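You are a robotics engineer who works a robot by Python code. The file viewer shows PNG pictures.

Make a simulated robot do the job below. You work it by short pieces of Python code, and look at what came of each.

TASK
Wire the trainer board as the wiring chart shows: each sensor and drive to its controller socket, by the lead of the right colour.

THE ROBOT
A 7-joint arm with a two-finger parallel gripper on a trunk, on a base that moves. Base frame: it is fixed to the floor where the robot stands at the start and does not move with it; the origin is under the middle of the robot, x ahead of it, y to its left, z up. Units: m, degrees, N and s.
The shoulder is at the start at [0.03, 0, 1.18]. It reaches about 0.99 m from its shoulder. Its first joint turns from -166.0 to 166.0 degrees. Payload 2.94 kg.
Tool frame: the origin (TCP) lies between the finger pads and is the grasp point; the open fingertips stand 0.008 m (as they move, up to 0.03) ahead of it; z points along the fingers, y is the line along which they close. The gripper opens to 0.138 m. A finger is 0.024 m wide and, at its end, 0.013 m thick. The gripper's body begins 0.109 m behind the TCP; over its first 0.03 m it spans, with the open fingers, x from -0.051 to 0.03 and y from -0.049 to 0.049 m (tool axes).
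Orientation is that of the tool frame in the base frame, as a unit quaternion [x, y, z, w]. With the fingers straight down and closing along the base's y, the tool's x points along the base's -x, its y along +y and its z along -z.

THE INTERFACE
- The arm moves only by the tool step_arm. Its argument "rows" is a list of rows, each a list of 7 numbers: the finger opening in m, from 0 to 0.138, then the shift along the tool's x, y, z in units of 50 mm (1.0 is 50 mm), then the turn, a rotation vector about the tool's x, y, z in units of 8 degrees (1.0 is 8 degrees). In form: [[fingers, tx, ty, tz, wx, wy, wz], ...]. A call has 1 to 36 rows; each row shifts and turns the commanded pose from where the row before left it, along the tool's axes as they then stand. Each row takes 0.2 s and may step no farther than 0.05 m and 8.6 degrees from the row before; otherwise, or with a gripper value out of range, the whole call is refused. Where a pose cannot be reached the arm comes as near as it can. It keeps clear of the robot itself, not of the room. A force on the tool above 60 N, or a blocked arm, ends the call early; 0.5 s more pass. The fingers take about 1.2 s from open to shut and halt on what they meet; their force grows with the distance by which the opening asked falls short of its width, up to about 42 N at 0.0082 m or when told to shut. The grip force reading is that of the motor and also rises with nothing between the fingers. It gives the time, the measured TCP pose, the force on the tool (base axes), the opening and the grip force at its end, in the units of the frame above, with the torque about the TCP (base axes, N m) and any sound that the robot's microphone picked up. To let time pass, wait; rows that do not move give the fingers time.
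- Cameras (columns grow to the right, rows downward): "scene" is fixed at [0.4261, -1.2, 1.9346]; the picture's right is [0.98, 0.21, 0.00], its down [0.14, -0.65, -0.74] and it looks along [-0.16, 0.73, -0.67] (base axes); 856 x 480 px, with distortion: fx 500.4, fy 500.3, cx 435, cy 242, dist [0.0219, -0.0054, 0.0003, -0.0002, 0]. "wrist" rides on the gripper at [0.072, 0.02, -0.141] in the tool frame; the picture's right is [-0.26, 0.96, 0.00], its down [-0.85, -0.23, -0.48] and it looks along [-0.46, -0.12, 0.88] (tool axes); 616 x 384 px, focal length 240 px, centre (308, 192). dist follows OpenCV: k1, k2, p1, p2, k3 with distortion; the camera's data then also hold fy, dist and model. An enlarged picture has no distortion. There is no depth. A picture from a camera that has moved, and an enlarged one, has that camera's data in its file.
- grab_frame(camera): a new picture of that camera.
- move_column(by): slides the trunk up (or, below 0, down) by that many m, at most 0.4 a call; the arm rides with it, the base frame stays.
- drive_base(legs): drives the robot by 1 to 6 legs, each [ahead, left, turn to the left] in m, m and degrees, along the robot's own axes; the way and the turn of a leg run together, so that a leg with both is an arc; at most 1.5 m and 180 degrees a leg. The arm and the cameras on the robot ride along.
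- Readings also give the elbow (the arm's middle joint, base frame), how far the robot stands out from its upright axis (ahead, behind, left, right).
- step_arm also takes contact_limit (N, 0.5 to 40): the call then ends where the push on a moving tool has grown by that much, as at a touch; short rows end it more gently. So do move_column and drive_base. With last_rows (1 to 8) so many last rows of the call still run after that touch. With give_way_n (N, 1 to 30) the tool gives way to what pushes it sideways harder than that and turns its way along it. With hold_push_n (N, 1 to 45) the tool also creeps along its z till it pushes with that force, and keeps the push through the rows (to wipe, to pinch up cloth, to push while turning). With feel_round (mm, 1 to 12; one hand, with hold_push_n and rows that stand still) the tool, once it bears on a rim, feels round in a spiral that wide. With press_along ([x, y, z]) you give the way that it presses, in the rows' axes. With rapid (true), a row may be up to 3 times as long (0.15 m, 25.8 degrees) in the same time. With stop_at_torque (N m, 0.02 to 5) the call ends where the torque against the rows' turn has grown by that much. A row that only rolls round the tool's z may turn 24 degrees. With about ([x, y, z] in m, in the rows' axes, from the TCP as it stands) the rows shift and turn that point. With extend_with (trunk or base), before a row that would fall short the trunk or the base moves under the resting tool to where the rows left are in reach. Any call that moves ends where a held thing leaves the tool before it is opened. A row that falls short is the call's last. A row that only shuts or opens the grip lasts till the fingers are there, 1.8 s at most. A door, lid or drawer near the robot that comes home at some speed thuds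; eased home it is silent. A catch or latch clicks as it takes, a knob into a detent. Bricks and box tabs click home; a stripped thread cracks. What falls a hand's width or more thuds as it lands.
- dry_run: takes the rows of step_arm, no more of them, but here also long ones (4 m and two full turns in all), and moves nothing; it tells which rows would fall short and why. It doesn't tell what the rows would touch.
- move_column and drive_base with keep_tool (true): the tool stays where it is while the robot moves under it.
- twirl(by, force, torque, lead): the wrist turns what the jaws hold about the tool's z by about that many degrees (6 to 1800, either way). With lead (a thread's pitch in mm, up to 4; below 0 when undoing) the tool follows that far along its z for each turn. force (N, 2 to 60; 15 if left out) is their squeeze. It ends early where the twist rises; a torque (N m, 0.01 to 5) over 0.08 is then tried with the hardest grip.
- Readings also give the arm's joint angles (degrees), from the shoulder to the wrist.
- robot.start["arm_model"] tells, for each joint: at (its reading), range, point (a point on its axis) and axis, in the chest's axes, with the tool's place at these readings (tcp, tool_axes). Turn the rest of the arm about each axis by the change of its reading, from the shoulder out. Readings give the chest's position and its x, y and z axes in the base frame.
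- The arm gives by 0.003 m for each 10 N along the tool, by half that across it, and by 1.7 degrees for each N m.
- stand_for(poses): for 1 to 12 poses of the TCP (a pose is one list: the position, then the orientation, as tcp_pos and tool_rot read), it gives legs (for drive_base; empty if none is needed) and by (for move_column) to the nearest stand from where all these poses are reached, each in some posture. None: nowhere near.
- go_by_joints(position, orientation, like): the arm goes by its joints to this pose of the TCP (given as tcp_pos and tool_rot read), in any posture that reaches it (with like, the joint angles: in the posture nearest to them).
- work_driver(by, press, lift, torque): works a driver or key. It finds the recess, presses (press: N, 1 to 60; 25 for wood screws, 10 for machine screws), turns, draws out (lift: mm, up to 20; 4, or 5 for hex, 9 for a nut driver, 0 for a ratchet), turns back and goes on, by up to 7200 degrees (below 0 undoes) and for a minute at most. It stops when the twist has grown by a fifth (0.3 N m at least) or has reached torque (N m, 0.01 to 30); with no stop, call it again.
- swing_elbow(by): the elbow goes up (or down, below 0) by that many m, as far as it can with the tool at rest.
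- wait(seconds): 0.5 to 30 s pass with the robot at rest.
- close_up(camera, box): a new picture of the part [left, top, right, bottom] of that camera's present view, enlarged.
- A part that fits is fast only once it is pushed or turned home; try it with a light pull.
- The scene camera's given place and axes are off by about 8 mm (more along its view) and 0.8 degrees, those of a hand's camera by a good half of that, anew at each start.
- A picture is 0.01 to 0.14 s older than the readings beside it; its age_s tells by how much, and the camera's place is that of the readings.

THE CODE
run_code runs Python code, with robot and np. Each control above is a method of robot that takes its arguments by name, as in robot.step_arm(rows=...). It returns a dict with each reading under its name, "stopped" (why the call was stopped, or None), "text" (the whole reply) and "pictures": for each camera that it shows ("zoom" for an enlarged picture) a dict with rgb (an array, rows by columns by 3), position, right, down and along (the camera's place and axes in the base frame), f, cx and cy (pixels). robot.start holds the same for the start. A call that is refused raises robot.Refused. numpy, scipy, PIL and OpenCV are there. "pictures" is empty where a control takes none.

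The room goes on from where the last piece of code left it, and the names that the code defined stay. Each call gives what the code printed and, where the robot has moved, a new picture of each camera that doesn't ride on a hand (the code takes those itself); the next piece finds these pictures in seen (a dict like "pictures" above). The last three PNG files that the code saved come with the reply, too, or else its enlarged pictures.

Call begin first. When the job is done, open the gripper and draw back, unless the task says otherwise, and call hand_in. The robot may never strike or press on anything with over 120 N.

Request:
begin()

```text
The code runs in /workdir/runs/start0.
clock: 0.0
tcp_pos: [0.3161, 0.2837, 1.1573]
tool_rot: [0.0, 1.0, 0.0, 0.0]
force: [-0.1, -0.3, -0.4]
wrist_torque: [0.02, 0.04, -0.01]
finger_gap: 0.138
grip_force: 0.1
joint angles: [-43.1, 5.5, 1.9, 107.7, -0.2, 66.8, 45.1]
elbow: [0.0766, 0.0464, 1.5328]
trunk travel left (down, up): [-0.4, 0.054]
robot x, y, heading: [-0.0003, 0.0014, -0.0]
stands out: [0.367, 0.283, 0.378, 0.283]
chest position: [-0.0002, -0.0001, 1.1792]
chest axes: [[1.0, 0.0, 0.0], [0.0, 1.0, 0.0], [0.0, 0.0, 1.0]]
at 0 s; pictures: scene
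```

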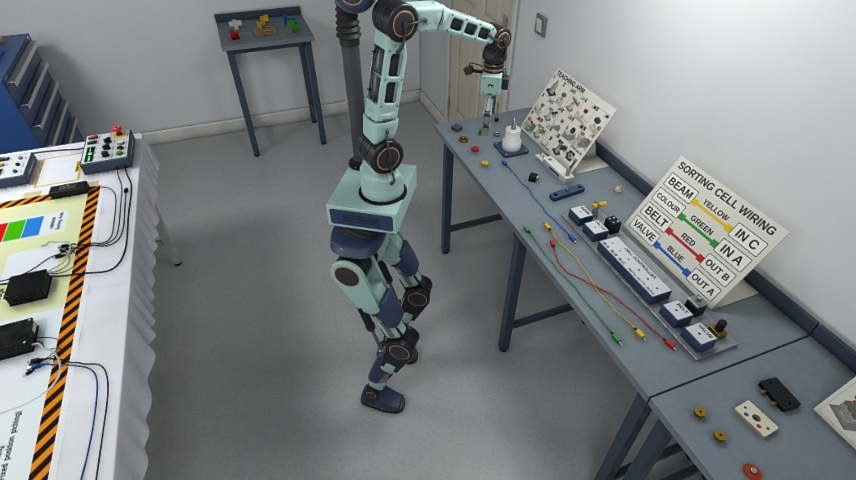

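```python
from PIL import Image
print({k:(v if k!='pictures' else list(v.keys())) for k,v in robot.start.items()})
def save(p,name):
    Image.fromarray(p['rgb']).save(name)
r=robot.close_up(camera='scene',box=[610,140,810,320]); save(r['pictures']['zoom'],'a.png')
print({k:v for k,v in r['pictures']['zoom'].items() if k!='rgb'}, r['pictures']['zoom']['rgb'].shape)
r=robot.close_up(camera='scene',box=[480,150,760,380]); save(r['pictures']['zoom'],'b.png')
r=robot.grab_frame(camera='wrist'); save(r['pictures']['wrist'],'c.png')
print({k:v for k,v in r['pictures']['wrist'].items() if k!='rgb'})
```

```text
{'stopped': None, 'text': 'clock: 0.0\ntcp_pos: [0.3161, 0.2837, 1.1573]\ntool_rot: [0.0, 1.0, 0.0, 0.0]\nforce: [-0.1, -0.3, -0.4]\nwrist_torque: [0.02, 0.04, -0.01]\nfinger_gap: 0.138\ngrip_force: 0.1\njoint angles: [-43.1, 5.5, 1.9, 107.7, -0.2, 66.8, 45.1]\nelbow: [0.0766, 0.0464, 1.5328]\ntrunk travel left (down, up): [-0.4, 0.054]\nrobot x, y, heading: [-0.0003, 0.0014, -0.0]\nstands out: [0.367, 0.283, 0.378, 0.283]\nchest position: [-0.0002, -0.0001, 1.1792]\nchest axes: [[1.0, 0.0, 0.0], [0.0, 1.0, 0.0], [0.0, 0.0, 1.0]]', 'clock': 0.0, 'tcp_pos': [0.3161, 0.2837, 1.1573], 'tool_rot': [0.0, 1.0, 0.0, 0.0], 'force': [-0.1, -0.3, -0.4], 'wrist_torque': [0.02, 0.04, -0.01], 'finger_gap': 0.138, 'grip_force': 0.1, 'joint angles': [-43.1, 5.5, 1.9, 107.7, -0.2, 66.8, 45.1], 'elbow': [0.0766, 0.0464, 1.5328], 'trunk travel left (down, up)': [-0.4, 0.054], 'robot x, y, heading': [-0.0003, 0.0014, -0.0], 'stands out': [0.367, 0.283, 0.378, 0.283], 'chest position': [-0.0002, -0.0001, 1.1792], 'chest axes': [[1.0, 0.0, 0.0], [0.0, 1.0, 0.0], [0.0, 0.0, 1.0]], 'pictures': ['scene', 'wrist'], 'arm_model': {'at': [-43.09, 5.46, 1.89, 107.73, -0.2, 66.81, 45.06], 'range': [[-164.0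, 164.0], [-84.0, 118.0], [-147.0, 147.0], [2.0, 147.0], [-164.0, 164.0], [-115.0, 115.0], [-172.0, 172.0]], 'point': [[0.03, 0.0, -0.14], [0.03, 0.0, 0.0], [0.0375, 0.007, 0.1075], [0.0791, 0.0475, 0.3551], [0.1614, 0.1298, 0.3424], [0.316, 0.2846, 0.2487], [0.316, 0.2846, 0.1787]], 'axis': [[0.0, 0.0, -1.0], [-0.6832, 0.7302, 0.0], [0.0695, 0.0651, 0.9955], [-0.7068, 0.7074, 0.0031], [0.6494, 0.6506, -0.3937], [-0.7078, 0.7065, 0.0], [0.0, 0.0, -1.0]], 'slides': [False, False, False, False, False, False, False], 'tcp': [0.316, 0.2846, -0.0233], 'tool_axes': [[-1.0, 0.0002, 0.0], [0.0002, 1.0, 0.0], [0.0, 0.0, -1.0]]}}
{'position': array([ 0.4261, -1.2   ,  1.9346]), 'right': array([0.9767, 0.2146, 0.    ]), 'down': array([ 0.1433, -0.6525, -0.7441]), 'along': array([-0.1597,  0.7268, -0.668 ]), 'f': 1335.7, 'cx': -299.8, 'cy': 271.4, 'age_s': 0.05} (479, 856, 3)
{'position': array([0.244 , 0.3033, 1.2977]), 'right': array([0.2629, 0.9648, 0.002 ]), 'down': array([ 0.8481, -0.2322,  0.4761]), 'along': array([ 0.4599, -0.1235, -0.8794]), 'f': 240.4, 'cx': 308.0, 'cy': 192.0, 'age_s': 0.055}
at 0 s; pictures: a.png, b.png, c.png
```

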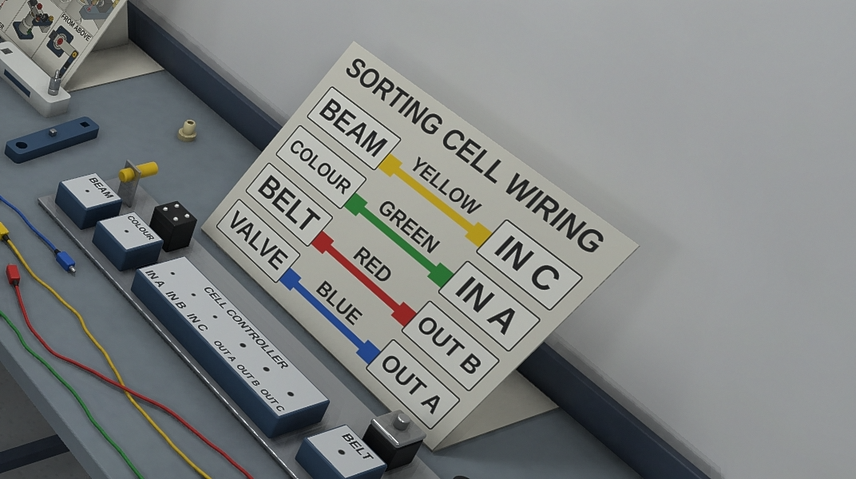

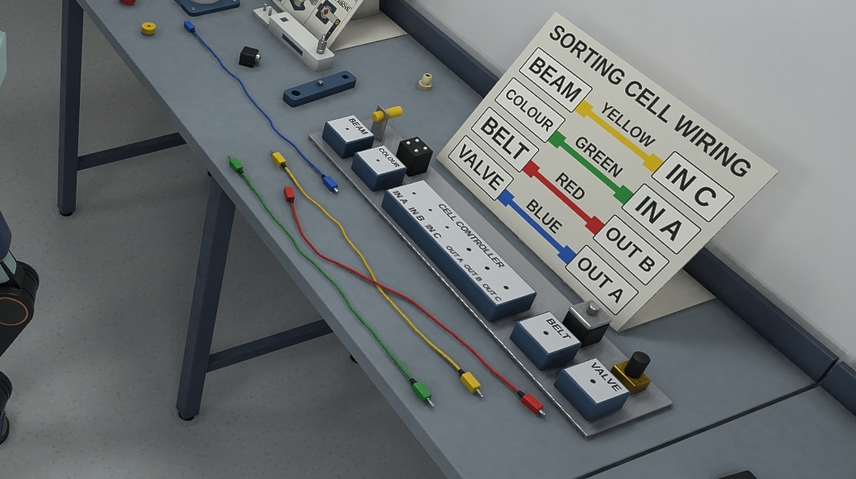

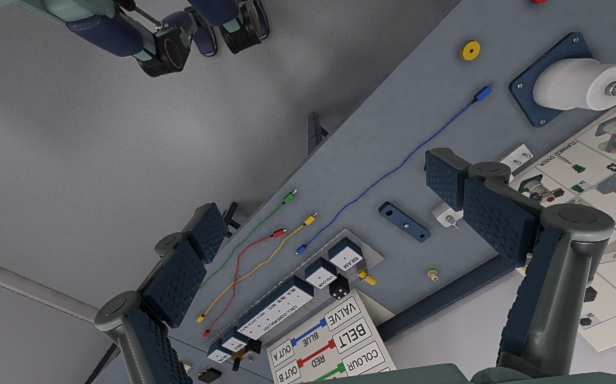

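```python
from scipy.spatial.transform import Rotation as Rot
import cv2
np.set_printoptions(precision=4,suppress=True)
def ray(p,u,v):
    d=p['along']+p['right']*(u-p['cx'])/p['f']+p['down']*(v-p['cy'])/p['f']
    return np.array(p['position']),d/np.linalg.norm(d)
def onz(p,u,v,z):
    o,d=ray(p,u,v); return o+d*(z-o[2])/d[2]
def proj(p,X):
    X=np.array(X)-p['position']; z=X@p['along']
    return np.array([p['cx']+p['f']*(X@p['right'])/z,p['cy']+p['f']*(X@p['down'])/z])
def tri(rs):
    A=np.zeros((3,3));b=np.zeros(3)
    for o,d in rs:
        M=np.eye(3)-np.outer(d,d);A+=M;b+=M@o
    X=np.linalg.solve(A,b)
    return X,[np.linalg.norm(np.cross(X-o,d)) for o,d in rs]
W0=r['pictures']['wrist']
S1=robot.close_up(camera='scene',box=[480,150,760,380])['pictures']['zoom']
for n,a,b in [('blueL',(189,27),(483,93)),('blueR',(330,184),(301,249)),('greenL',(236,164),(288,199)),('yelL',(279,159),(309,220)),('redL',(290,194),(277,233)),('yelR',(470,382),(201,317)),('redR',(532,403),(207,332)),('ywheel',(148,27),(471,50))]:
    print(n,tri([ray(S1,*a),ray(W0,*b)]))
r=robot.close_up(camera='scene',box=[510,200,610,270]); save(r['pictures']['zoom'],'a.png')
r=robot.close_up(camera='scene',box=[600,290,740,370]); save(r['pictures']['zoom'],'b.png')
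r=robot.close_up(camera='wrist',box=[250,170,400,300]); save(r['pictures']['zoom'],'c.png')
```

```text
blueL (array([0.3533, 0.5943, 0.8049]), [np.float64(0.030475086916662834), np.float64(0.030475086916662692)])
blueR (array([0.6278, 0.1666, 0.8106]), [np.float64(0.02559248245608684), np.float64(0.02559248245608686)])
greenL (array([0.4761, 0.1792, 0.8103]), [np.float64(0.026369980694316404), np.float64(0.026369980694316234)])
yelL (array([0.5443, 0.2102, 0.8117]), [np.float64(0.02635848742399434), np.float64(0.02635848742399459)])
redL (array([0.5648, 0.1238, 0.81  ]), [np.float64(0.024052933439203998), np.float64(0.02405293343920412)])
yelR (array([ 0.8159, -0.2098,  0.811 ]), [np.float64(0.021604234090879595), np.float64(0.02160423409087931)])
redR (array([ 0.8928, -0.2273,  0.8104]), [np.float64(0.021133665017880145), np.float64(0.02113366501788027)])
ywheel (array([0.2751, 0.5805, 0.7953]), [np.float64(0.029543859073935374), np.float64(0.029543859073935374)])
at 0 s; pictures: a.png, b.png, c.png
```

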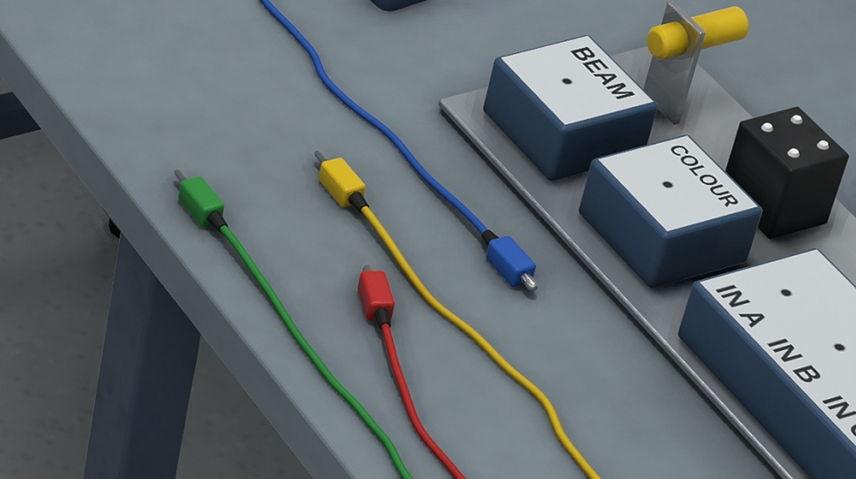

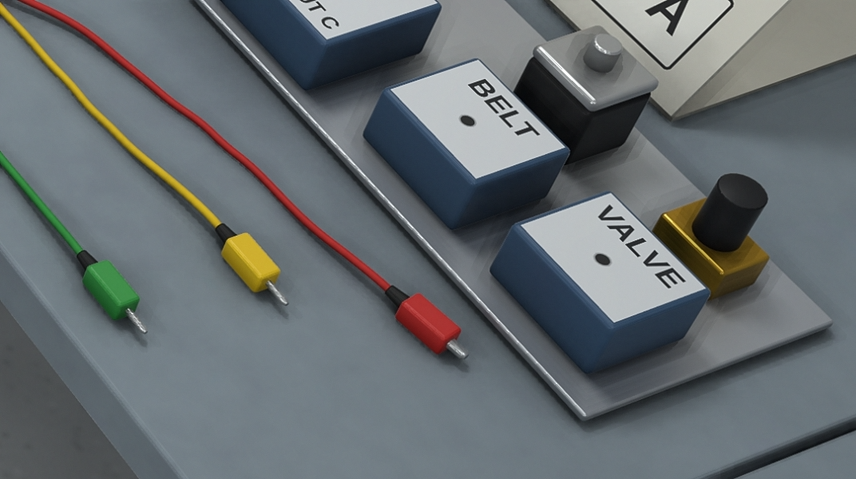

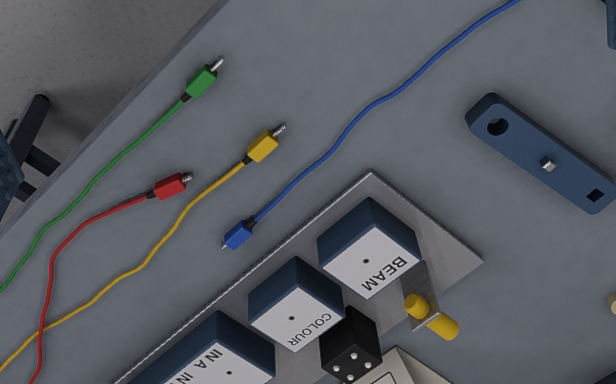

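```python
Z=r['pictures']['zoom']
e=[onz(W0,*q,0.80) for q in [(460,0),(330,135),(250,217),(205,262)]]
print(np.array(e))
e2=[onz(Z,*q,0.80) for q in [(222,0),(100,135),(0,243)]]
print(np.array(e2))
for n,q in [('beam',(366,261)),('colour',(291,318)),('inA',(229,372))]: print(n,onz(Z,*q,0.845))
print('valve',onz(W0,219,355,0.845))
d=e[-1]-e[0]; print(np.degrees(np.arctan2(d[1],d[0])))
d=e2[-1]-e2[0]; print(np.degrees(np.arctan2(d[1],d[0])))
st=robot.wait(seconds=0.5)
print(st['text'])
```

```text
[[ 0.2237  0.5691  0.8   ]
 [ 0.3859  0.3133  0.8   ]
 [ 0.5345  0.0753  0.8   ]
 [ 0.6428 -0.1024  0.8   ]]
[[ 0.443   0.2219  0.8   ]
 [ 0.5339  0.0877  0.8   ]
 [ 0.6215 -0.0447  0.8   ]]
beam [0.6884 0.2787 0.845 ]
colour [0.7379 0.2005 0.845 ]
inA [0.7922 0.1266 0.845 ]
valve [ 1.0056 -0.215   0.845 ]
-58.03247771357686
-56.19593905907976
clock: 0.5
tcp_pos: [0.3161, 0.2837, 1.1572]
tool_rot: [0.0, 1.0, 0.0, 0.0]
force: [0.1, -0.4, -0.2]
mean force: [-0.25, 0.11, -0.31]
wrist_torque: [0.01, 0.01, -0.03]
finger_gap: 0.138
grip_force: 0.1
joint angles: [-43.1, 5.5, 1.9, 107.7, -0.2, 66.8, 45.1]
elbow: [0.0795, 0.0468, 1.536]
trunk travel left (down, up): [-0.4, 0.054]
robot x, y, heading: [-0.0003, 0.0014, -0.0]
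stands out: [0.367, 0.283, 0.378, 0.283]
chest position: [-0.0002, -0.0001, 1.1792]
chest axes: [[1.0, 0.0, 0.0], [0.0, 1.0, 0.0], [0.0, 0.0, 1.0]]
at 1 s; pictures: scene
```

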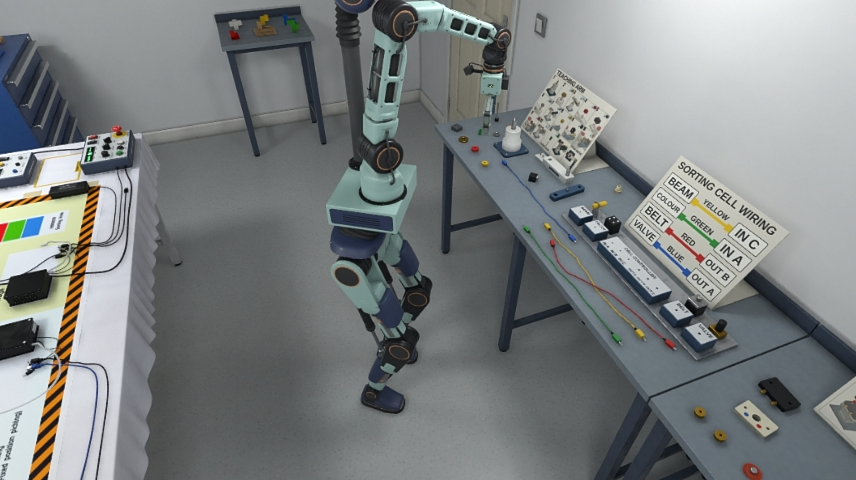

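```python
H=np.radians(32.7)
U=np.array([np.cos(H),np.sin(H),0]);V=np.array([-np.sin(H),np.cos(H),0]);ZU=np.array([0,0,1.])
RT=np.stack([U,V,ZU],1)
def B(u,v,z): return RT@np.array([u,v,z])
def T(X): return RT.T@np.array(X)
st=robot.drive_base(legs=[[0,0,32.7],[0.08,-0.38,0]])
print(st['text'])
```

```text
clock: 6.0
tcp_pos: [0.384, 0.1338, 1.1569]
tool_rot: [-0.281, 0.96, 0.0, 0.0]
force: [-0.2, 0.8, 0.8]
wrist_torque: [-0.01, 0.03, 0.02]
finger_gap: 0.138
grip_force: 0.0
joint angles: [-43.1, 5.5, 1.9, 107.7, -0.2, 66.8, 45.1]
elbow: [0.3132, -0.1969, 1.5333]
trunk travel left (down, up): [-0.4, 0.054]
robot x, y, heading: [0.2706, -0.2734, 32.9]
stands out: [0.367, 0.283, 0.378, 0.283]
chest position: [0.2726, -0.2756, 1.1805]
chest axes: [[0.8418, 0.5397, 0.0002], [-0.5397, 0.8418, -0.0002], [-0.0002, 0.0001, 1.0]]
at 6 s; pictures: scene
```

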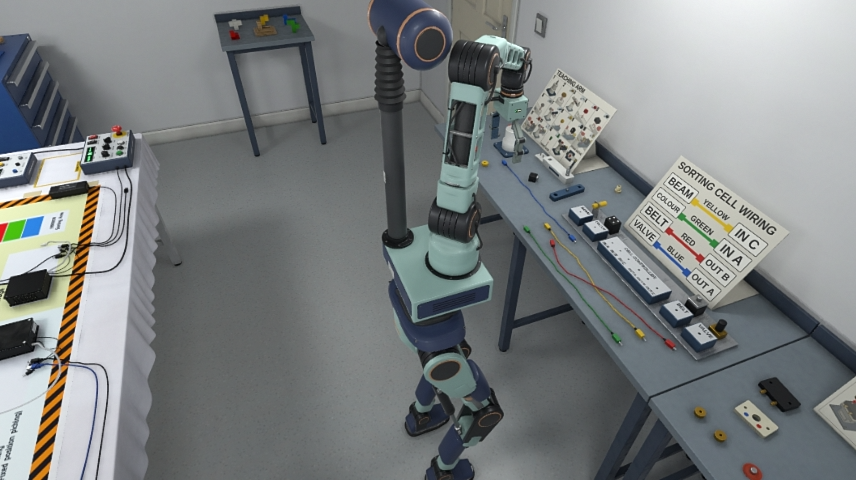

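```python
import pickle,time
G={'st':st,'open':0.138}
def pose(s=None):
    s=s or G['st']
    return np.array(s['tcp_pos']),Rot.from_quat(s['tool_rot']).as_matrix()
def mkrows(p0,R0,p1,R1,g,step=0.03,ang=6.0,n=None):
    rv=Rot.from_matrix(R0.T@R1).as_rotvec()
    if n is None: n=int(max(1,np.ceil(np.linalg.norm(p1-p0)/step),np.ceil(np.degrees(np.linalg.norm(rv))/ang)))
    rows=[];R=R0.copy();dR=Rot.from_rotvec(rv/n).as_matrix()
    for i in range(n):
        t=R.T@((p1-p0)/n)/0.05
        rows.append([float(g)]+[float(x) for x in t]+[float(x) for x in np.degrees(rv/n)/8]); R=R@dR
    return rows
def brief(s=None):
    s=s or G['st'];p,R=pose(s)
    print('t=%.0f'%s['clock'],'uvz',T(p),'F',T(s.get('mean force',s['force'])).round(1),'gap',s['finger_gap'],'grip',s['grip_force'],'J',s['joint angles'],'STOP:'+str(s['stopped']) if s['stopped'] else '')
def step(rows,**k):
    s=robot.step_arm(rows=rows,**k);G['st']=s;G['open']=rows[-1][0]
    for l in s['text'].split('\n'):
        if any(w in l for w in ['sound','short','heard','click','thud']): print('   !',l)
    return s
def goto(p1,R1=None,g=None,step_=0.03,ang=6.0,quiet=False,**k):
    p0,R0=pose()
    if R1 is None:R1=R0
    if g is None:g=G['open']
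    rows=mkrows(p0,R0,np.array(p1),R1,g,step_,ang)
    for i in range(0,len(rows),36):
        s=step(rows[i:i+36],**k)
        if s['stopped']:break
    p,R=pose()
    if not quiet:
        brief();print('   err mm',(T(p-p1)*1000).round(1),'deg',np.degrees(Rot.from_matrix(R.T@R1).magnitude()).round(2))
    return s
def dry(p1,R1):
    p0,R0=pose()
    rows=mkrows(p0,R0,np.array(p1),R1,G['open'],0.05,8)
    if len(rows)>36: rows=mkrows(p0,R0,np.array(p1),R1,G['open'],n=36)
    return robot.dry_run(rows=rows)['text']
def ori(yaw,tilt):
    # yaw: heading (table frame, 0 = into the table) toward which the fingers lean by tilt; camera on the side opposite to heading
    R=Rot.from_euler('z',yaw,degrees=True).as_matrix()@Rot.from_euler('y',-tilt,degrees=True).as_matrix()@np.diag([-1.,1,-1])
    return RT@R
PICS=[]
def snap(name=None,box=None):
    if box is None: p=robot.grab_frame(camera='wrist')['pictures']['wrist']
    else: p=robot.close_up(camera='wrist',box=[float(b) for b in box])['pictures']['zoom']
    p=dict(p);p['pose']=pose();PICS.append(p)
    if name: save(p,name)
    return p
def scene(box,name):
    p=robot.close_up(camera='scene',box=box)['pictures']['zoom'];save(p,name);return p
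print(ori(0,45)[:,2],T(ori(0,45)[:,2]),T(ori(0,45)[:,0]))
print(dry(B(0.60,-0.25,1.05),ori(0,0)))
goto(B(0.60,-0.25,1.05),ori(0,0))
p=snap('a.png')
print({k:v for k,v in p.items() if k!='rgb'})
```

```text
[ 0.595   0.382  -0.7071] [ 0.7071  0.     -0.7071] [-0.7071 -0.     -0.7071]
every row is in reach
t=8 uvz [ 0.6    -0.2509  1.0476] F [ 0.1  0.8 -0.5] gap 0.138 grip 0.1 J [-19.8, 27.8, -6.8, 95.4, 3.9, 57.2, 11.7] 
   err mm [ 0.  -0.9 -2.4] deg 0.27
{'position': array([0.5701, 0.0908, 1.1897]), 'right': array([-0.3021,  0.9532, -0.0011]), 'down': array([0.8391, 0.2665, 0.4744]), 'along': array([ 0.4524,  0.1425, -0.8804]), 'f': 240.4, 'cx': 308.0, 'cy': 192.0, 'age_s': 0.028, 'pose': (array([0.6405, 0.113 , 1.0476]), array([[-0.8422, -0.5392, -0.003 ],
       [-0.5392,  0.8422,  0.0033],
       [ 0.0008,  0.0044, -1.    ]]))}
at 8 s; pictures: scene, a.png
```

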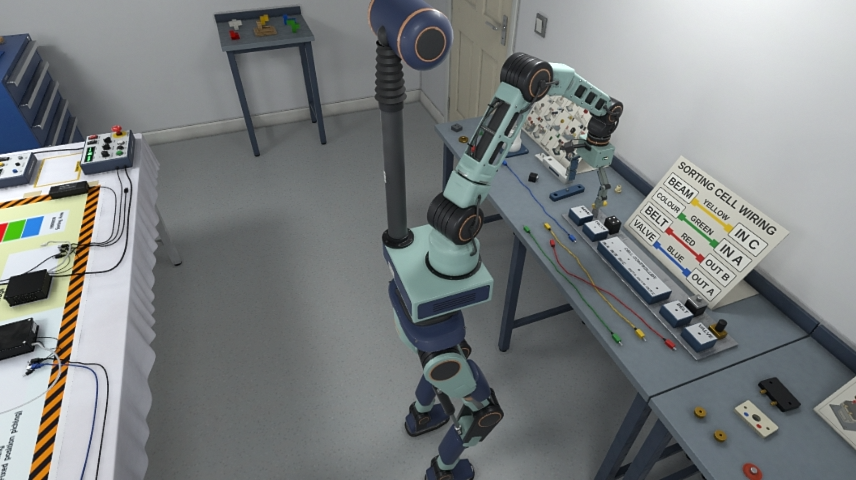

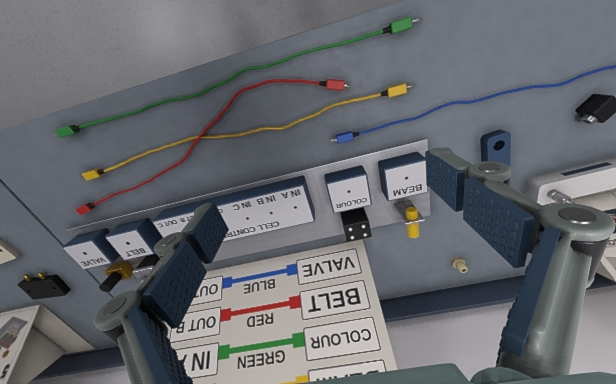

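```python
goto(B(0.68,-0.43,1.03),ori(0,0))
p=snap('a.png'); P1=p
p=snap('b.png',[100,90,340,240]);P1a=p
p=snap('c.png',[280,50,520,200]);P1b=p
```

```text
t=10 uvz [ 0.6799 -0.4301  1.0327] F [-0.5  0.5 -0.5] gap 0.138 grip 0.0 J [-0.3, 38.5, -8.3, 80.1, 6.0, 61.9, -9.1] 
   err mm [-0.1 -0.1  2.7] deg 0.27
at 10 s; pictures: scene, a.png, b.png, c.png
```

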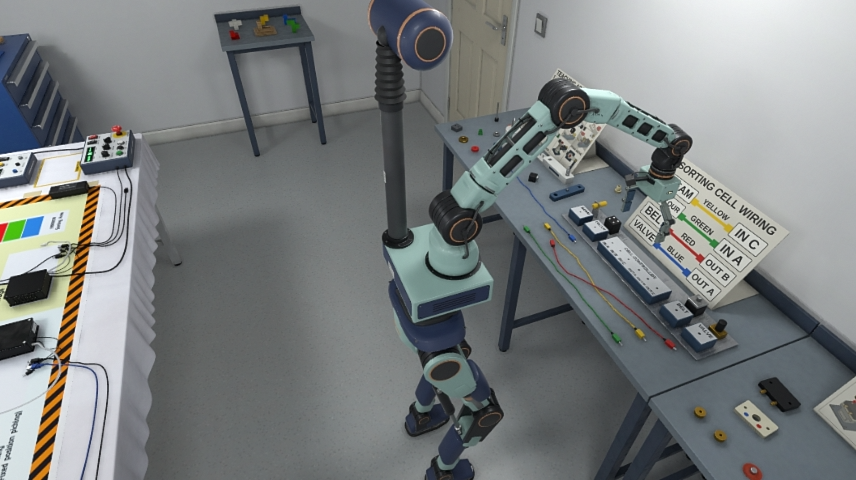

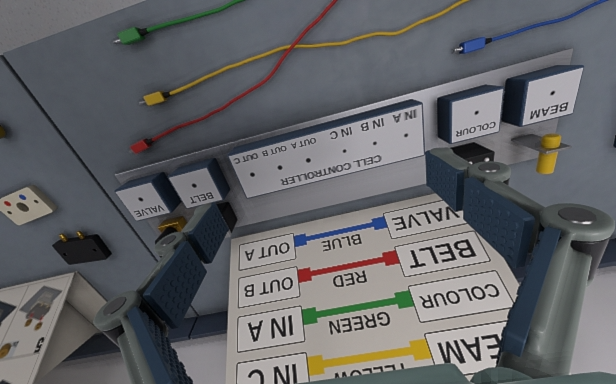

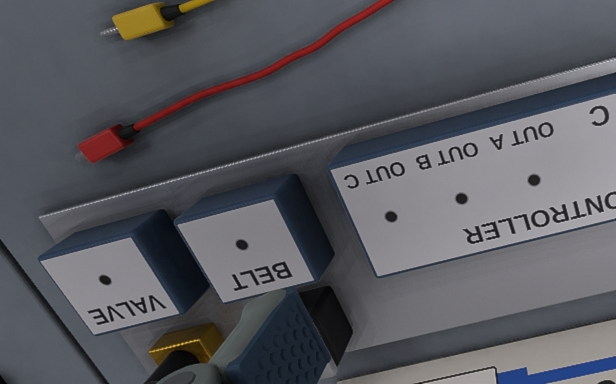

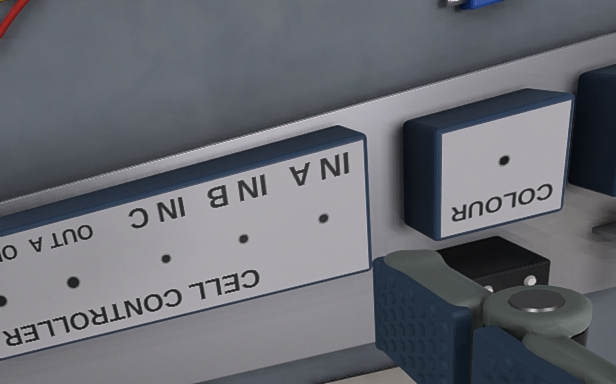

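```python
names=['beam','colour','inA','inB','inC','outA','outB','outC','belt','valve']
px=[(553,93),(476,113),(406,135),(375,143),(345,151),(308,160),(280,167),(252,174),(194,185),(141,199)]
P0=PICS[0]
print(tri([ray(P0,409,180),ray(P1,553,93)]),tri([ray(P0,349,191),ray(P1,476,113)]),tri([ray(P0,296,206),ray(P1,406,135)]))
zs=tri([ray(P0,349,191),ray(P1,476,113)])[0][2]
SK={n:onz(P1,*q,zs) for n,q in zip(names,px)}
for n in names: print(n,T(SK[n]))
def wait(t=0.5):
    s=robot.wait(seconds=t);G['st']=s;return s
wait();brief()
def findhole(p,X,show=None):
    q=proj(p,X);g=cv2.cvtColor(p['rgb'],cv2.COLOR_RGB2GRAY).astype(float)
    dist=np.linalg.norm(X-p['position']);s=p['f']/dist
    x0,y0=int(round(q[0])),int(round(q[1]));R=int(s*0.011)
    if x0-R<0 or y0-R<0 or x0+R>=g.shape[1] or y0+R>=g.shape[0]: return None
    sub=cv2.GaussianBlur(g[y0-R:y0+R+1,x0-R:x0+R+1],(0,0),0.8)
    bg=np.percentile(sub,70)
    if bg<90: return None
    m=(sub<bg*0.68).astype(np.uint8)
    n,lab,stt,cen=cv2.connectedComponentsWithStats(m)
    best=None
    for i in range(1,n):
        x,y,w,h,a=stt[i]
        if x==0 or y==0 or x+w>=m.shape[1] or y+h>=m.shape[0]: continue
        if a<(s*0.0015)**2 or a>(s*0.009)**2: continue
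        d=np.linalg.norm(cen[i]-R)
        if best is None or d<best[0]: best=(d,i)
    if best is None: return None
    c=cen[best[1]]
    return np.array([x0-R+c[0],y0-R+c[1]]),stt[best[1]][4]/s**2
OBS=[]
def observe(ns=names):
    p=snap();got=[]
    for n in ns:
        X=SK[n]
        if (X-p['position'])@p['along']<0.03: continue
        q=proj(p,X)
        if not(30<q[0]<586 and 20<q[1]<364): continue
        l=np.clip(q[0]-52,0,616-104);t=np.clip(q[1]-32,0,384-65)
        z=snap(None,[l,t,l+104,t+65])
        f=findhole(z,X)
        if f is None: continue
        OBS.append((n,{k:v for k,v in z.items()},f[0]));got.append((n,(f[0]-proj(z,X)).round(1).tolist()))
    print(got)
    return p
observe()
print({k:v for k,v in PICS[-1].items() if k!='rgb'})
save(PICS[-1],'a.png')
```

```text
(array([0.6743, 0.2857, 0.8544]), [np.float64(0.0013801325969529656), np.float64(0.0013801325969530524)]) (array([0.7224, 0.2076, 0.8529]), [np.float64(0.0008932917363505417), np.float64(0.0008932917363502844)]) (array([0.7751, 0.1352, 0.8524]), [np.float64(0.0009494347439412296), np.float64(0.0009494347439412678)])
beam [ 0.721  -0.1236  0.8529]
colour [ 0.7209 -0.2151  0.8529]
inA [ 0.7261 -0.3047  0.8529]
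inB [ 0.726  -0.3465  0.8529]
inC [ 0.7264 -0.3884  0.8529]
outA [ 0.7256 -0.4415  0.8529]
outB [ 0.7252 -0.4832  0.8529]
outC [ 0.7248 -0.526   0.8529]
belt [ 0.7187 -0.616   0.8529]
valve [ 0.7189 -0.7061  0.8529]
t=11 uvz [ 0.681  -0.4299  1.0326] F [-0.3 -0.3  0.3] gap 0.138 grip 0.0 J [-0.5, 38.5, -8.4, 80.2, 5.9, 61.8, -8.9] 
[('beam', [-2.7, 1.0]), ('colour', [3.6, -1.4]), ('inA', [0.4, 2.4]), ('inB', [-1.1, 2.6]), ('inC', [-3.1, 1.0]), ('outA', [1.1, 2.9]), ('outB', [-1.1, 4.4]), ('outC', [1.5, 4.8]), ('belt', [-0.9, 4.8]), ('valve', [-4.3, 3.9])]
{'position': array([ 0.733 , -0.0156,  1.1746]), 'right': array([-0.2991,  0.9543, -0.0009]), 'down': array([0.8387, 0.2633, 0.4768]), 'along': array([ 0.4553,  0.1418, -0.879 ]), 'f': 1420.4, 'cx': 1291.6, 'cy': 154.2, 'age_s': 0.032, 'pose': (array([0.8053, 0.0061, 1.0326]), array([[-0.8422, -0.5392, -0.0006],
       [-0.5392,  0.8422,  0.0019],
       [-0.0006,  0.0019, -1.    ]]))}
at 11 s; pictures: scene, a.png
```

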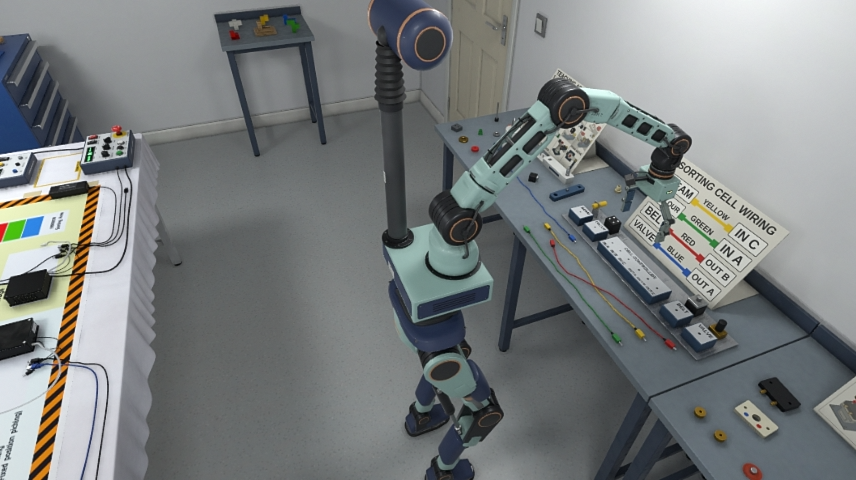

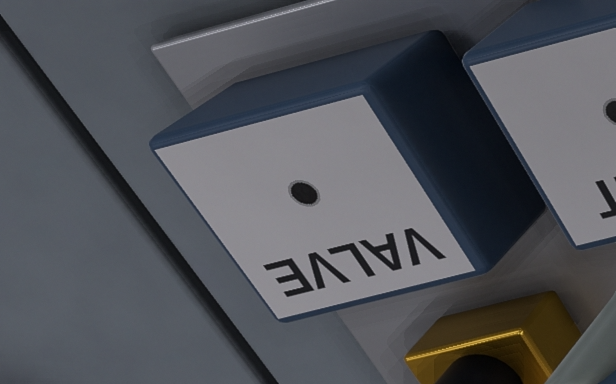

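```python
views=[((0.68,-0.27,0.98),(0,0)),((0.64,-0.25,0.98),(0,25)),((0.64,-0.55,0.98),(0,25)),((0.68,-0.60,0.98),(0,0)),((0.66,-0.55,1.0),(70,0))]
for i,(q,o) in enumerate(views):
    d=dry(B(*q),ori(*o))
    if 'every row' not in d: print(i,d);continue
    goto(B(*q),ori(*o),quiet=True);wait();brief()
    p=observe()
    if i in(2,3,4): save(p,'v%d.png'%i)
```

```text
t=13 uvz [ 0.6794 -0.2699  0.979 ] F [-0.2 -0.1  0.1] gap 0.138 grip 0.0 J [-15.3, 43.4, -6.6, 80.8, 5.2, 56.2, 7.6] 
[('beam', [-5.2, -2.6]), ('colour', [-0.9, -3.9]), ('inA', [-4.9, 0.8]), ('inB', [-6.8, 1.2]), ('inC', [-9.3, -0.0]), ('outA', [-4.7, 2.1]), ('outB', [-6.5, 3.8]), ('outC', [-3.8, 4.4]), ('belt', [-6.0, 4.7])]
t=15 uvz [ 0.6399 -0.25    0.98  ] F [ 0.4  0.  -0.3] gap 0.138 grip 0.1 J [-30.5, 28.1, -15.5, 115.5, -1.5, 13.2, 19.2] 
[('beam', [-2.5, -12.1]), ('colour', [-4.1, -11.9]), ('inA', [-12.0, -6.7]), ('inB', [-15.4, -5.9]), ('inC', [-19.8, -6.4]), ('outA', [-16.6, -4.8]), ('outB', [-19.3, -3.3]), ('outC', [-17.1, -2.8])]
t=18 uvz [ 0.6391 -0.5504  0.9795] F [ 0.1  0.1 -0.1] gap 0.138 grip 0.0 J [37.5, 30.0, 18.6, 112.9, 1.5, 15.0, -24.5] 
[('inA', [16.6, -8.2]), ('inB', [12.5, -7.3]), ('inC', [8.7, -8.3]), ('outA', [10.0, -6.1]), ('outB', [5.5, -4.1]), ('outC', [7.2, -3.6]), ('belt', [2.6, -3.3]), ('valve', [-2.4, -3.5])]
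t=20 uvz [ 0.6815 -0.6011  0.9796] F [-0.   0.  -0.1] gap 0.138 grip 0.1 J [25.7, 48.5, 7.7, 71.1, -6.2, 61.0, -17.6] 
[('inA', [-1.8, 7.5]), ('inB', [-2.4, 7.3]), ('inC', [-3.1, 5.3]), ('outA', [2.6, 7.3]), ('outB', [0.5, 9.1]), ('outC', [4.5, 9.3]), ('belt', [3.6, 9.2]), ('valve', [1.3, 7.7])]
t=24 uvz [ 0.6595 -0.5478  1.0002] F [ 0.4 -0.   0.2] gap 0.138 grip 0.1 J [31.5, 42.8, 22.9, 81.5, -18.4, 59.4, -74.8] 
[('inA', [23.4, -10.6]), ('inB', [23.5, -12.6]), ('inC', [24.6, -15.4]), ('outA', [24.9, -13.7]), ('outB', [22.8, -16.4]), ('outC', [24.0, -15.2]), ('belt', [24.2, -21.6])]
at 23 s; pictures: scene, v2.png, v3.png, v4.png
```

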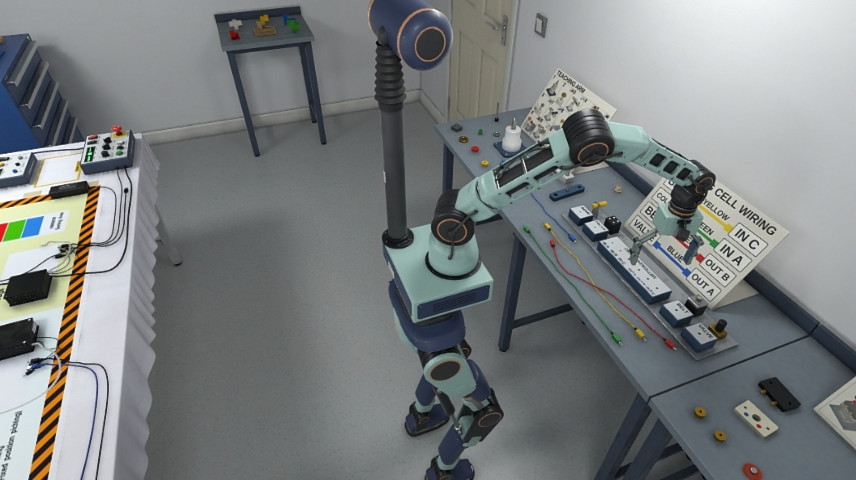

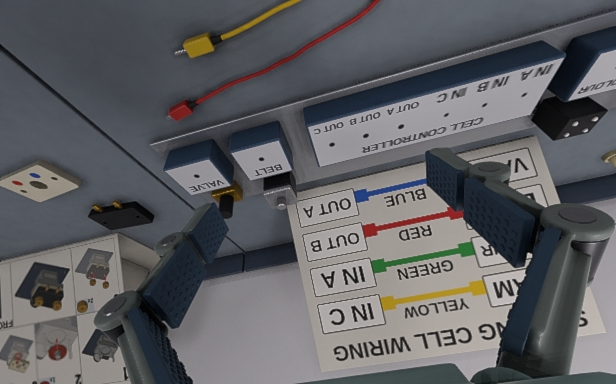

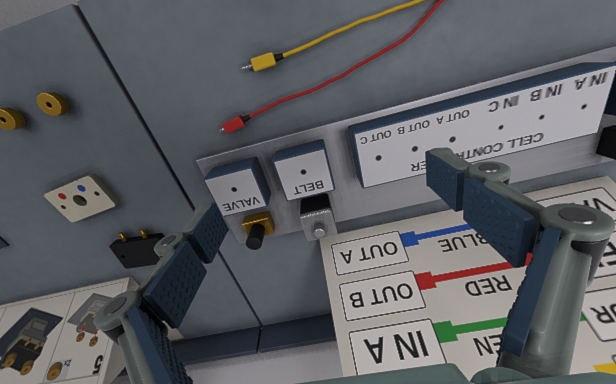

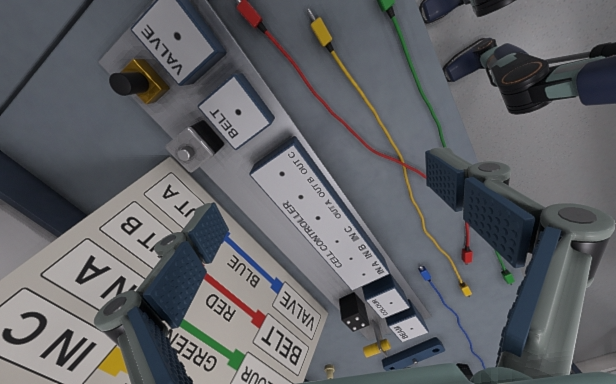

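```python
views=[((0.62,-0.50,1.0),(90,30)),((0.62,-0.35,1.0),(0,0)),((0.62,-0.30,1.0),(-70,0)),((0.62,-0.32,0.99),(-90,30)),((0.62,-0.32,0.99),(-90,-25))]
for i,(q,o) in enumerate(views):
    d=dry(B(*q),ori(*o))
    if 'every row' not in d: print(i,d);continue
    goto(B(*q),ori(*o),quiet=True);wait();brief()
    p=observe()
    if i in(0,3,4): save(p,'v%d.png'%i)
from scipy.optimize import least_squares
CAL=np.zeros(7)
def fix(p,c=None):
    c=CAL if c is None else c
    M=np.stack([p['right'],p['down'],p['along']],1)
    u_,s_,vt=np.linalg.svd(M);M=u_@vt
    M2=M@Rot.from_rotvec(c[3:6]).as_matrix()
    q=dict(p);q['position']=p['position']+M@c[:3];q['right'],q['down'],q['along']=M2.T
    q['f']=p['f']*(1+c[6])
    return q
def fit(usef=False):
    def res(x):
        c=x[:7].copy();X=x[7:].reshape(-1,3);r=[]
        if not usef:c[6]=0
        for n,p,uv in OBS: r+=list(proj(fix(p,c),X[names.index(n)])-uv)
        return np.r_[r,x[:3]/0.005,x[3:6]/0.01,x[6]/0.01]
    x0=np.r_[np.zeros(7),np.array([SK[n] for n in names]).ravel()]
    s=least_squares(res,x0,loss='soft_l1',x_scale=0.001)
    r=res(s.x)[:-7].reshape(-1,2)
    print('cal',s.x[:3]*1000,np.degrees(s.x[3:6]),s.x[6],'rms',np.sqrt((r**2).mean()),'max',abs(r).max())
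    return s.x,r
x,r_=fit(True);x,r_=fit()
for n,X in zip(names,x[7:].reshape(-1,3)):print(n,T(X))
```

```text
t=26 uvz [ 0.6201 -0.4999  1.0001] F [0.4 0.2 0.2] gap 0.138 grip 0.1 J [52.4, 50.2, 40.9, 84.0, -2.3, 65.2, -109.4] 
[]
t=30 uvz [ 0.6189 -0.3499  1.0011] F [ 0.  -0.1  0.1] gap 0.138 grip 0.0 J [2.1, 32.0, 7.2, 97.5, -5.0, 50.8, 7.1] 
[('inA', [-3.5, 5.9]), ('inB', [-4.8, 5.9]), ('inC', [-6.7, 4.5]), ('outA', [-2.5, 5.9]), ('outB', [-4.3, 7.2]), ('valve', [-6.0, 5.9])]
t=33 uvz [ 0.6219 -0.2999  0.9991] F [ 0.  -0.   0.1] gap 0.138 grip 0.2 J [-15.2, 33.1, -8.7, 95.8, 6.1, 51.6, 74.5] 
[]
t=35 uvz [ 0.6202 -0.3206  0.9899] F [-0.5  0.2 -0. ] gap 0.138 grip 0.1 J [-39.3, 43.6, -26.8, 90.5, -11.8, 59.2, 114.7] 
[('inB', [12.4, 35.9]), ('inC', [8.6, 30.3]), ('outA', [11.1, 20.0]), ('outB', [10.8, 18.2]), ('outC', [11.2, 14.1]), ('belt', [9.2, 11.7]), ('valve', [6.7, 10.4])]
t=38 uvz [ 0.6208 -0.3204  0.9893] F [ 0.1 -0.  -0.1] gap 0.138 grip 0.0 J [5.6, 35.4, -0.6, 98.2, 31.5, 53.7, 63.1] 
[]
cal [-8.0286 -6.1023  6.9854] [ 0.0276  0.2528 -0.1916] 0.00045906540160486626 rms 1.4710477893878149 max 6.119056757878639
cal [-8.0432 -6.0898  7.1301] [ 0.0299  0.2542 -0.1921] -5.314176233061371e-23 rms 1.4703344341410378 max 6.113085346706214
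beam [ 0.7148 -0.1317  0.8462]
colour [ 0.715  -0.2216  0.8462]
inA [ 0.7216 -0.3115  0.8455]
inB [ 0.7217 -0.3534  0.8453]
inC [ 0.7218 -0.3954  0.8453]
outA [ 0.722  -0.4474  0.8453]
outB [ 0.7221 -0.4895  0.8452]
outC [ 0.7222 -0.5315  0.8452]
belt [ 0.7164 -0.6217  0.845 ]
valve [ 0.7165 -0.7112  0.8456]
at 38 s; pictures: scene, v0.png, v3.png, v4.png
```

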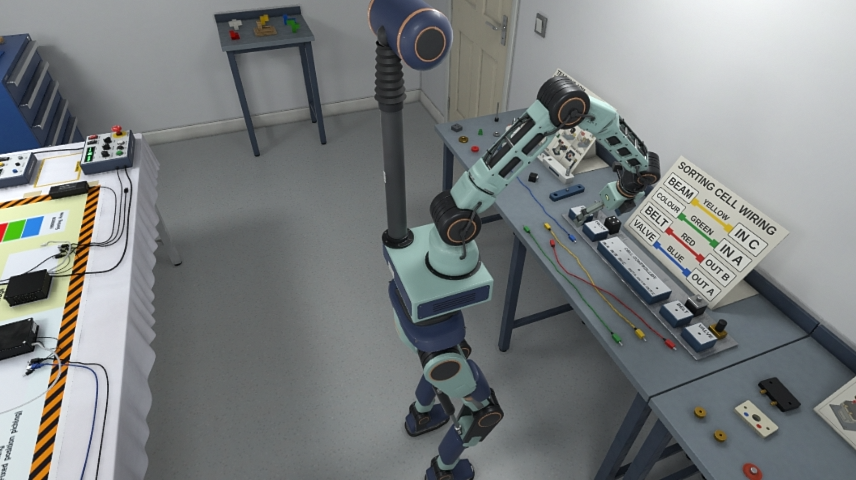

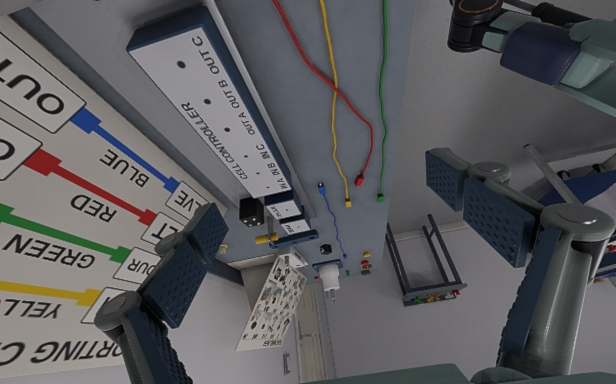

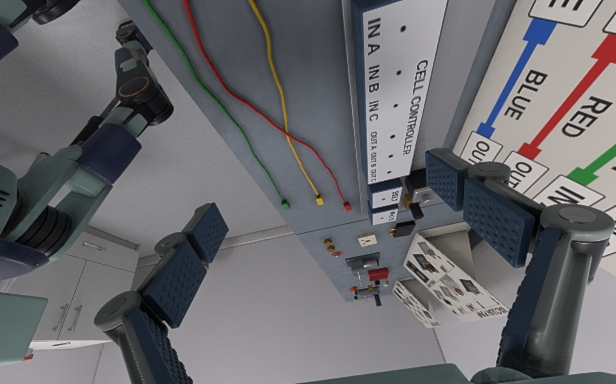

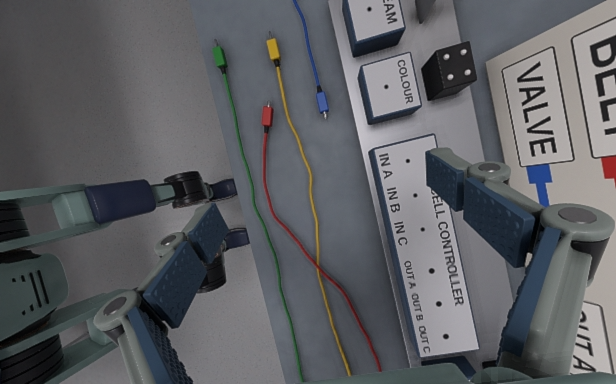

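```python
CAL=x[:7].copy()
for n,X in zip(names,x[7:].reshape(-1,3)):SK[n]=X
def redetect():
    global OBS
    OBS=[]
    for z in PICS:
        if z['f']<1000: continue
        zz=fix(z)
        best=None
        for n in names:
            if (SK[n]-zz['position'])@zz['along']<0.03: continue
            q=proj(zz,SK[n]);d=np.linalg.norm(q-[308,192])
            if best is None or d<best[0]:best=(d,n)
        f=findhole(zz,SK[best[1]])
        if f is not None and np.linalg.norm(f[0]-proj(zz,SK[best[1]]))<20: OBS.append((best[1],z,f[0]))
    print(len(OBS))
redetect()
x,r_=fit()
CAL=x[:7].copy()
for n,X in zip(names,x[7:].reshape(-1,3)):SK[n]=X;print(n,T(X))
last=None
for (n,p,uv),e in zip(OBS,r_):
    k=tuple(T(p['pose'][0]).round(3))
    if k!=last: print('\n',np.array(k),end=' ');last=k
    print(n,e.round(1),end=' ')
print()
print(sum(z['f']>1000 for z in PICS))
save(PICS[-3],'a.png')
```

```text
92
cal [-7.7409 -5.3241  6.7818] [ 0.1402  0.1944 -0.2016] -8.613631736004344e-23 rms 2.2108385369649084 max 9.285873834628887
beam [ 0.715  -0.1315  0.846 ]
colour [ 0.7152 -0.2213  0.846 ]
inA [ 0.7216 -0.3114  0.8456]
inB [ 0.7217 -0.3534  0.8457]
inC [ 0.7217 -0.3954  0.8458]
outA [ 0.7218 -0.4474  0.8458]
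outB [ 0.7219 -0.4894  0.8458]
outC [ 0.7219 -0.5314  0.8459]
belt [ 0.7163 -0.6217  0.8455]
valve [ 0.7165 -0.7118  0.8456]

 [ 0.681 -0.43   1.033] beam [-1.3 -0.5] colour [-1.2 -0.3] inA [-1.8  0.4] inB [-1.4  0.2] inC [-1.1  0.3] outA [-0.8  0.2] outB [-0.5  0.2] outC [-0.1  0.1] belt [0.5 0.4] valve [1.2 0.5] 
 [ 0.679 -0.27   0.979] beam [-0.5  0.2] colour [0.3 0. ] inA [0.5 0. ] inB [ 0.3 -0. ] inC [ 0.2 -0.1] outA [-0.1 -0.1] outB [-0.3 -0.1] outC [-0.4 -0.2] belt [-0.1 -0.2] 
 [ 0.64 -0.25  0.98] beam [ 2.2 -0.1] colour [ 2.2 -0.3] inA [ 1.6 -0.6] inB [ 1.1 -0.5] inC [ 1.  -0.3] outA [ 0.7 -0.2] outB [0.3 0. ] outC [-0.2 -0.1] belt [-0.5 -0.4] 
 [ 0.639 -0.55   0.98 ] inA [-3.9  0.1] inB [-3.9  0.2] inC [-3.9  0.4] outA [-4.   0.5] outB [-4.2  0.7] outC [-4.4  0.7] belt [-6.   0.7] valve [-6.8  1.1] 
 [ 0.681 -0.601  0.98 ] inA [ 1.6 -0.9] inB [ 1.6 -0.9] inC [ 1.5 -1. ] outA [ 1.4 -1. ] outB [ 1.2 -1. ] outC [ 1. -1.] belt [-0.4 -0.5] valve [-0.6 -0.3] 
 [ 0.659 -0.548  1.   ] beam [1.1 3. ] colour [1.1 2.8] inA [0.3 1.8] inB [0.5 2. ] inC [0.7 1.9] outA [0.8 2. ] outB [1.1 2. ] outC [1.4 1.8] belt [0.6 0.8] valve [0.8 0.3] 
 [ 0.62 -0.5   1.  ] beam [-4.6 -0.2] colour [-5.1 -0.2] inA [-6.3 -0.9] inB [-6.7 -0.8] inC [-6.9 -0.7] outA [-7.7 -0.6] outB [-8.5 -0.5] outC [-9.3 -0.4] 
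 [ 0.619 -0.35   1.001] inA [ 0.3 -3. ] inB [ 0.2 -2.7] inC [ 0.1 -2.4] outA [ 0.1 -2.1] outB [-0.1 -1.9] valve [-0.8 -0.6] 
 [ 0.622 -0.3    0.999] colour [1.9 0.5] inA [ 2.1 -2. ] inB [ 2.  -2.4] inC [ 1.9 -2.9] outA [ 1.8 -3.4] outB [ 1.8 -3.7] outC [ 1.6 -3.8] belt [ 1.7 -4.5] valve [ 1.6 -4.1] 
 [ 0.62  -0.321  0.99 ] inA [0.6 3. ] inB [0.6 3.2] inC [0.6 2.9] outA [0.5 2.6] outB [0.7 2.2] outC [0.4 2.1] belt [0.7 0.8] valve [0.8 0.7] 
 [ 0.621 -0.32   0.989] colour [-1.4  1.3] inA [-0.9  1.3] inB [-0.9  1. ] inC [-1.2  0.9] outA [-1.2  0.4] outB [-1.4 -0.1] outC [-1.8 -0.6] 
96
at 38 s; pictures: a.png
```

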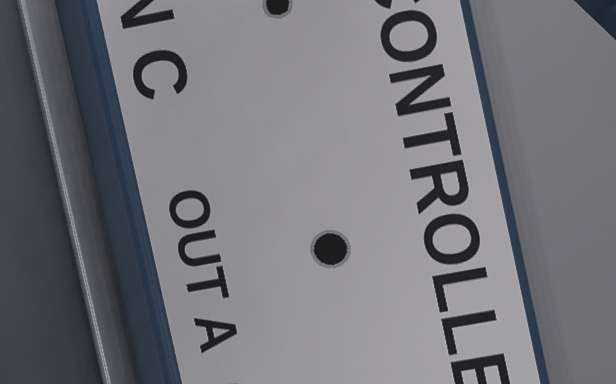

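```python
def zoomat(X,name=None,w=104):
    p=fix(snap());q=proj(p,X);h=w*384/616
    l=np.clip(q[0]-w/2,0,616-w);t=np.clip(q[1]-h/2,0,384-h)
    z=fix(snap(None,[l,t,l+w,t+h]))
    if name:save(z,name)
    return z
def montage(ims,name,cols=2):
    ims=[i['rgb'] if isinstance(i,dict) else i for i in ims]
    h=max(i.shape[0] for i in ims);w=max(i.shape[1] for i in ims);rows=(len(ims)+cols-1)//cols
    M=np.zeros((rows*h,cols*w,3),np.uint8)
    for k,i in enumerate(ims): M[(k//cols)*h:(k//cols)*h+i.shape[0],(k%cols)*w:(k%cols)*w+i.shape[1]]=i
    Image.fromarray(M).save(name)
pv=fix(snap())
PL={n:onz(pv,*q,0.812) for n,q in dict(gL=(221,56),yL=(274,48),rL=(267,114),bR=(322,102)).items()}
for n in PL:print(n,T(PL[n]))
goto(B(0.58,-0.22,0.92),ori(-90,-25));wait()
A={n:zoomat(PL[n]) for n in PL}
montage(list(A.values()),'a.png')
snap('b.png')
```

```text
gL [ 0.5193 -0.112   0.812 ]
yL [ 0.5936 -0.1227  0.812 ]
rL [ 0.5631 -0.2046  0.812 ]
bR [ 0.6399 -0.2086  0.812 ]
t=40 uvz [ 0.5808 -0.2177  0.919 ] F [ 0.2  0.1 -1. ] gap 0.138 grip 0.1 J [-2.1, 38.7, 4.5, 107.7, 37.7, 37.7, 64.7] 
   err mm [ 0.8  2.3 -1. ] deg 0.5
at 40 s; pictures: scene, a.png, b.png
```

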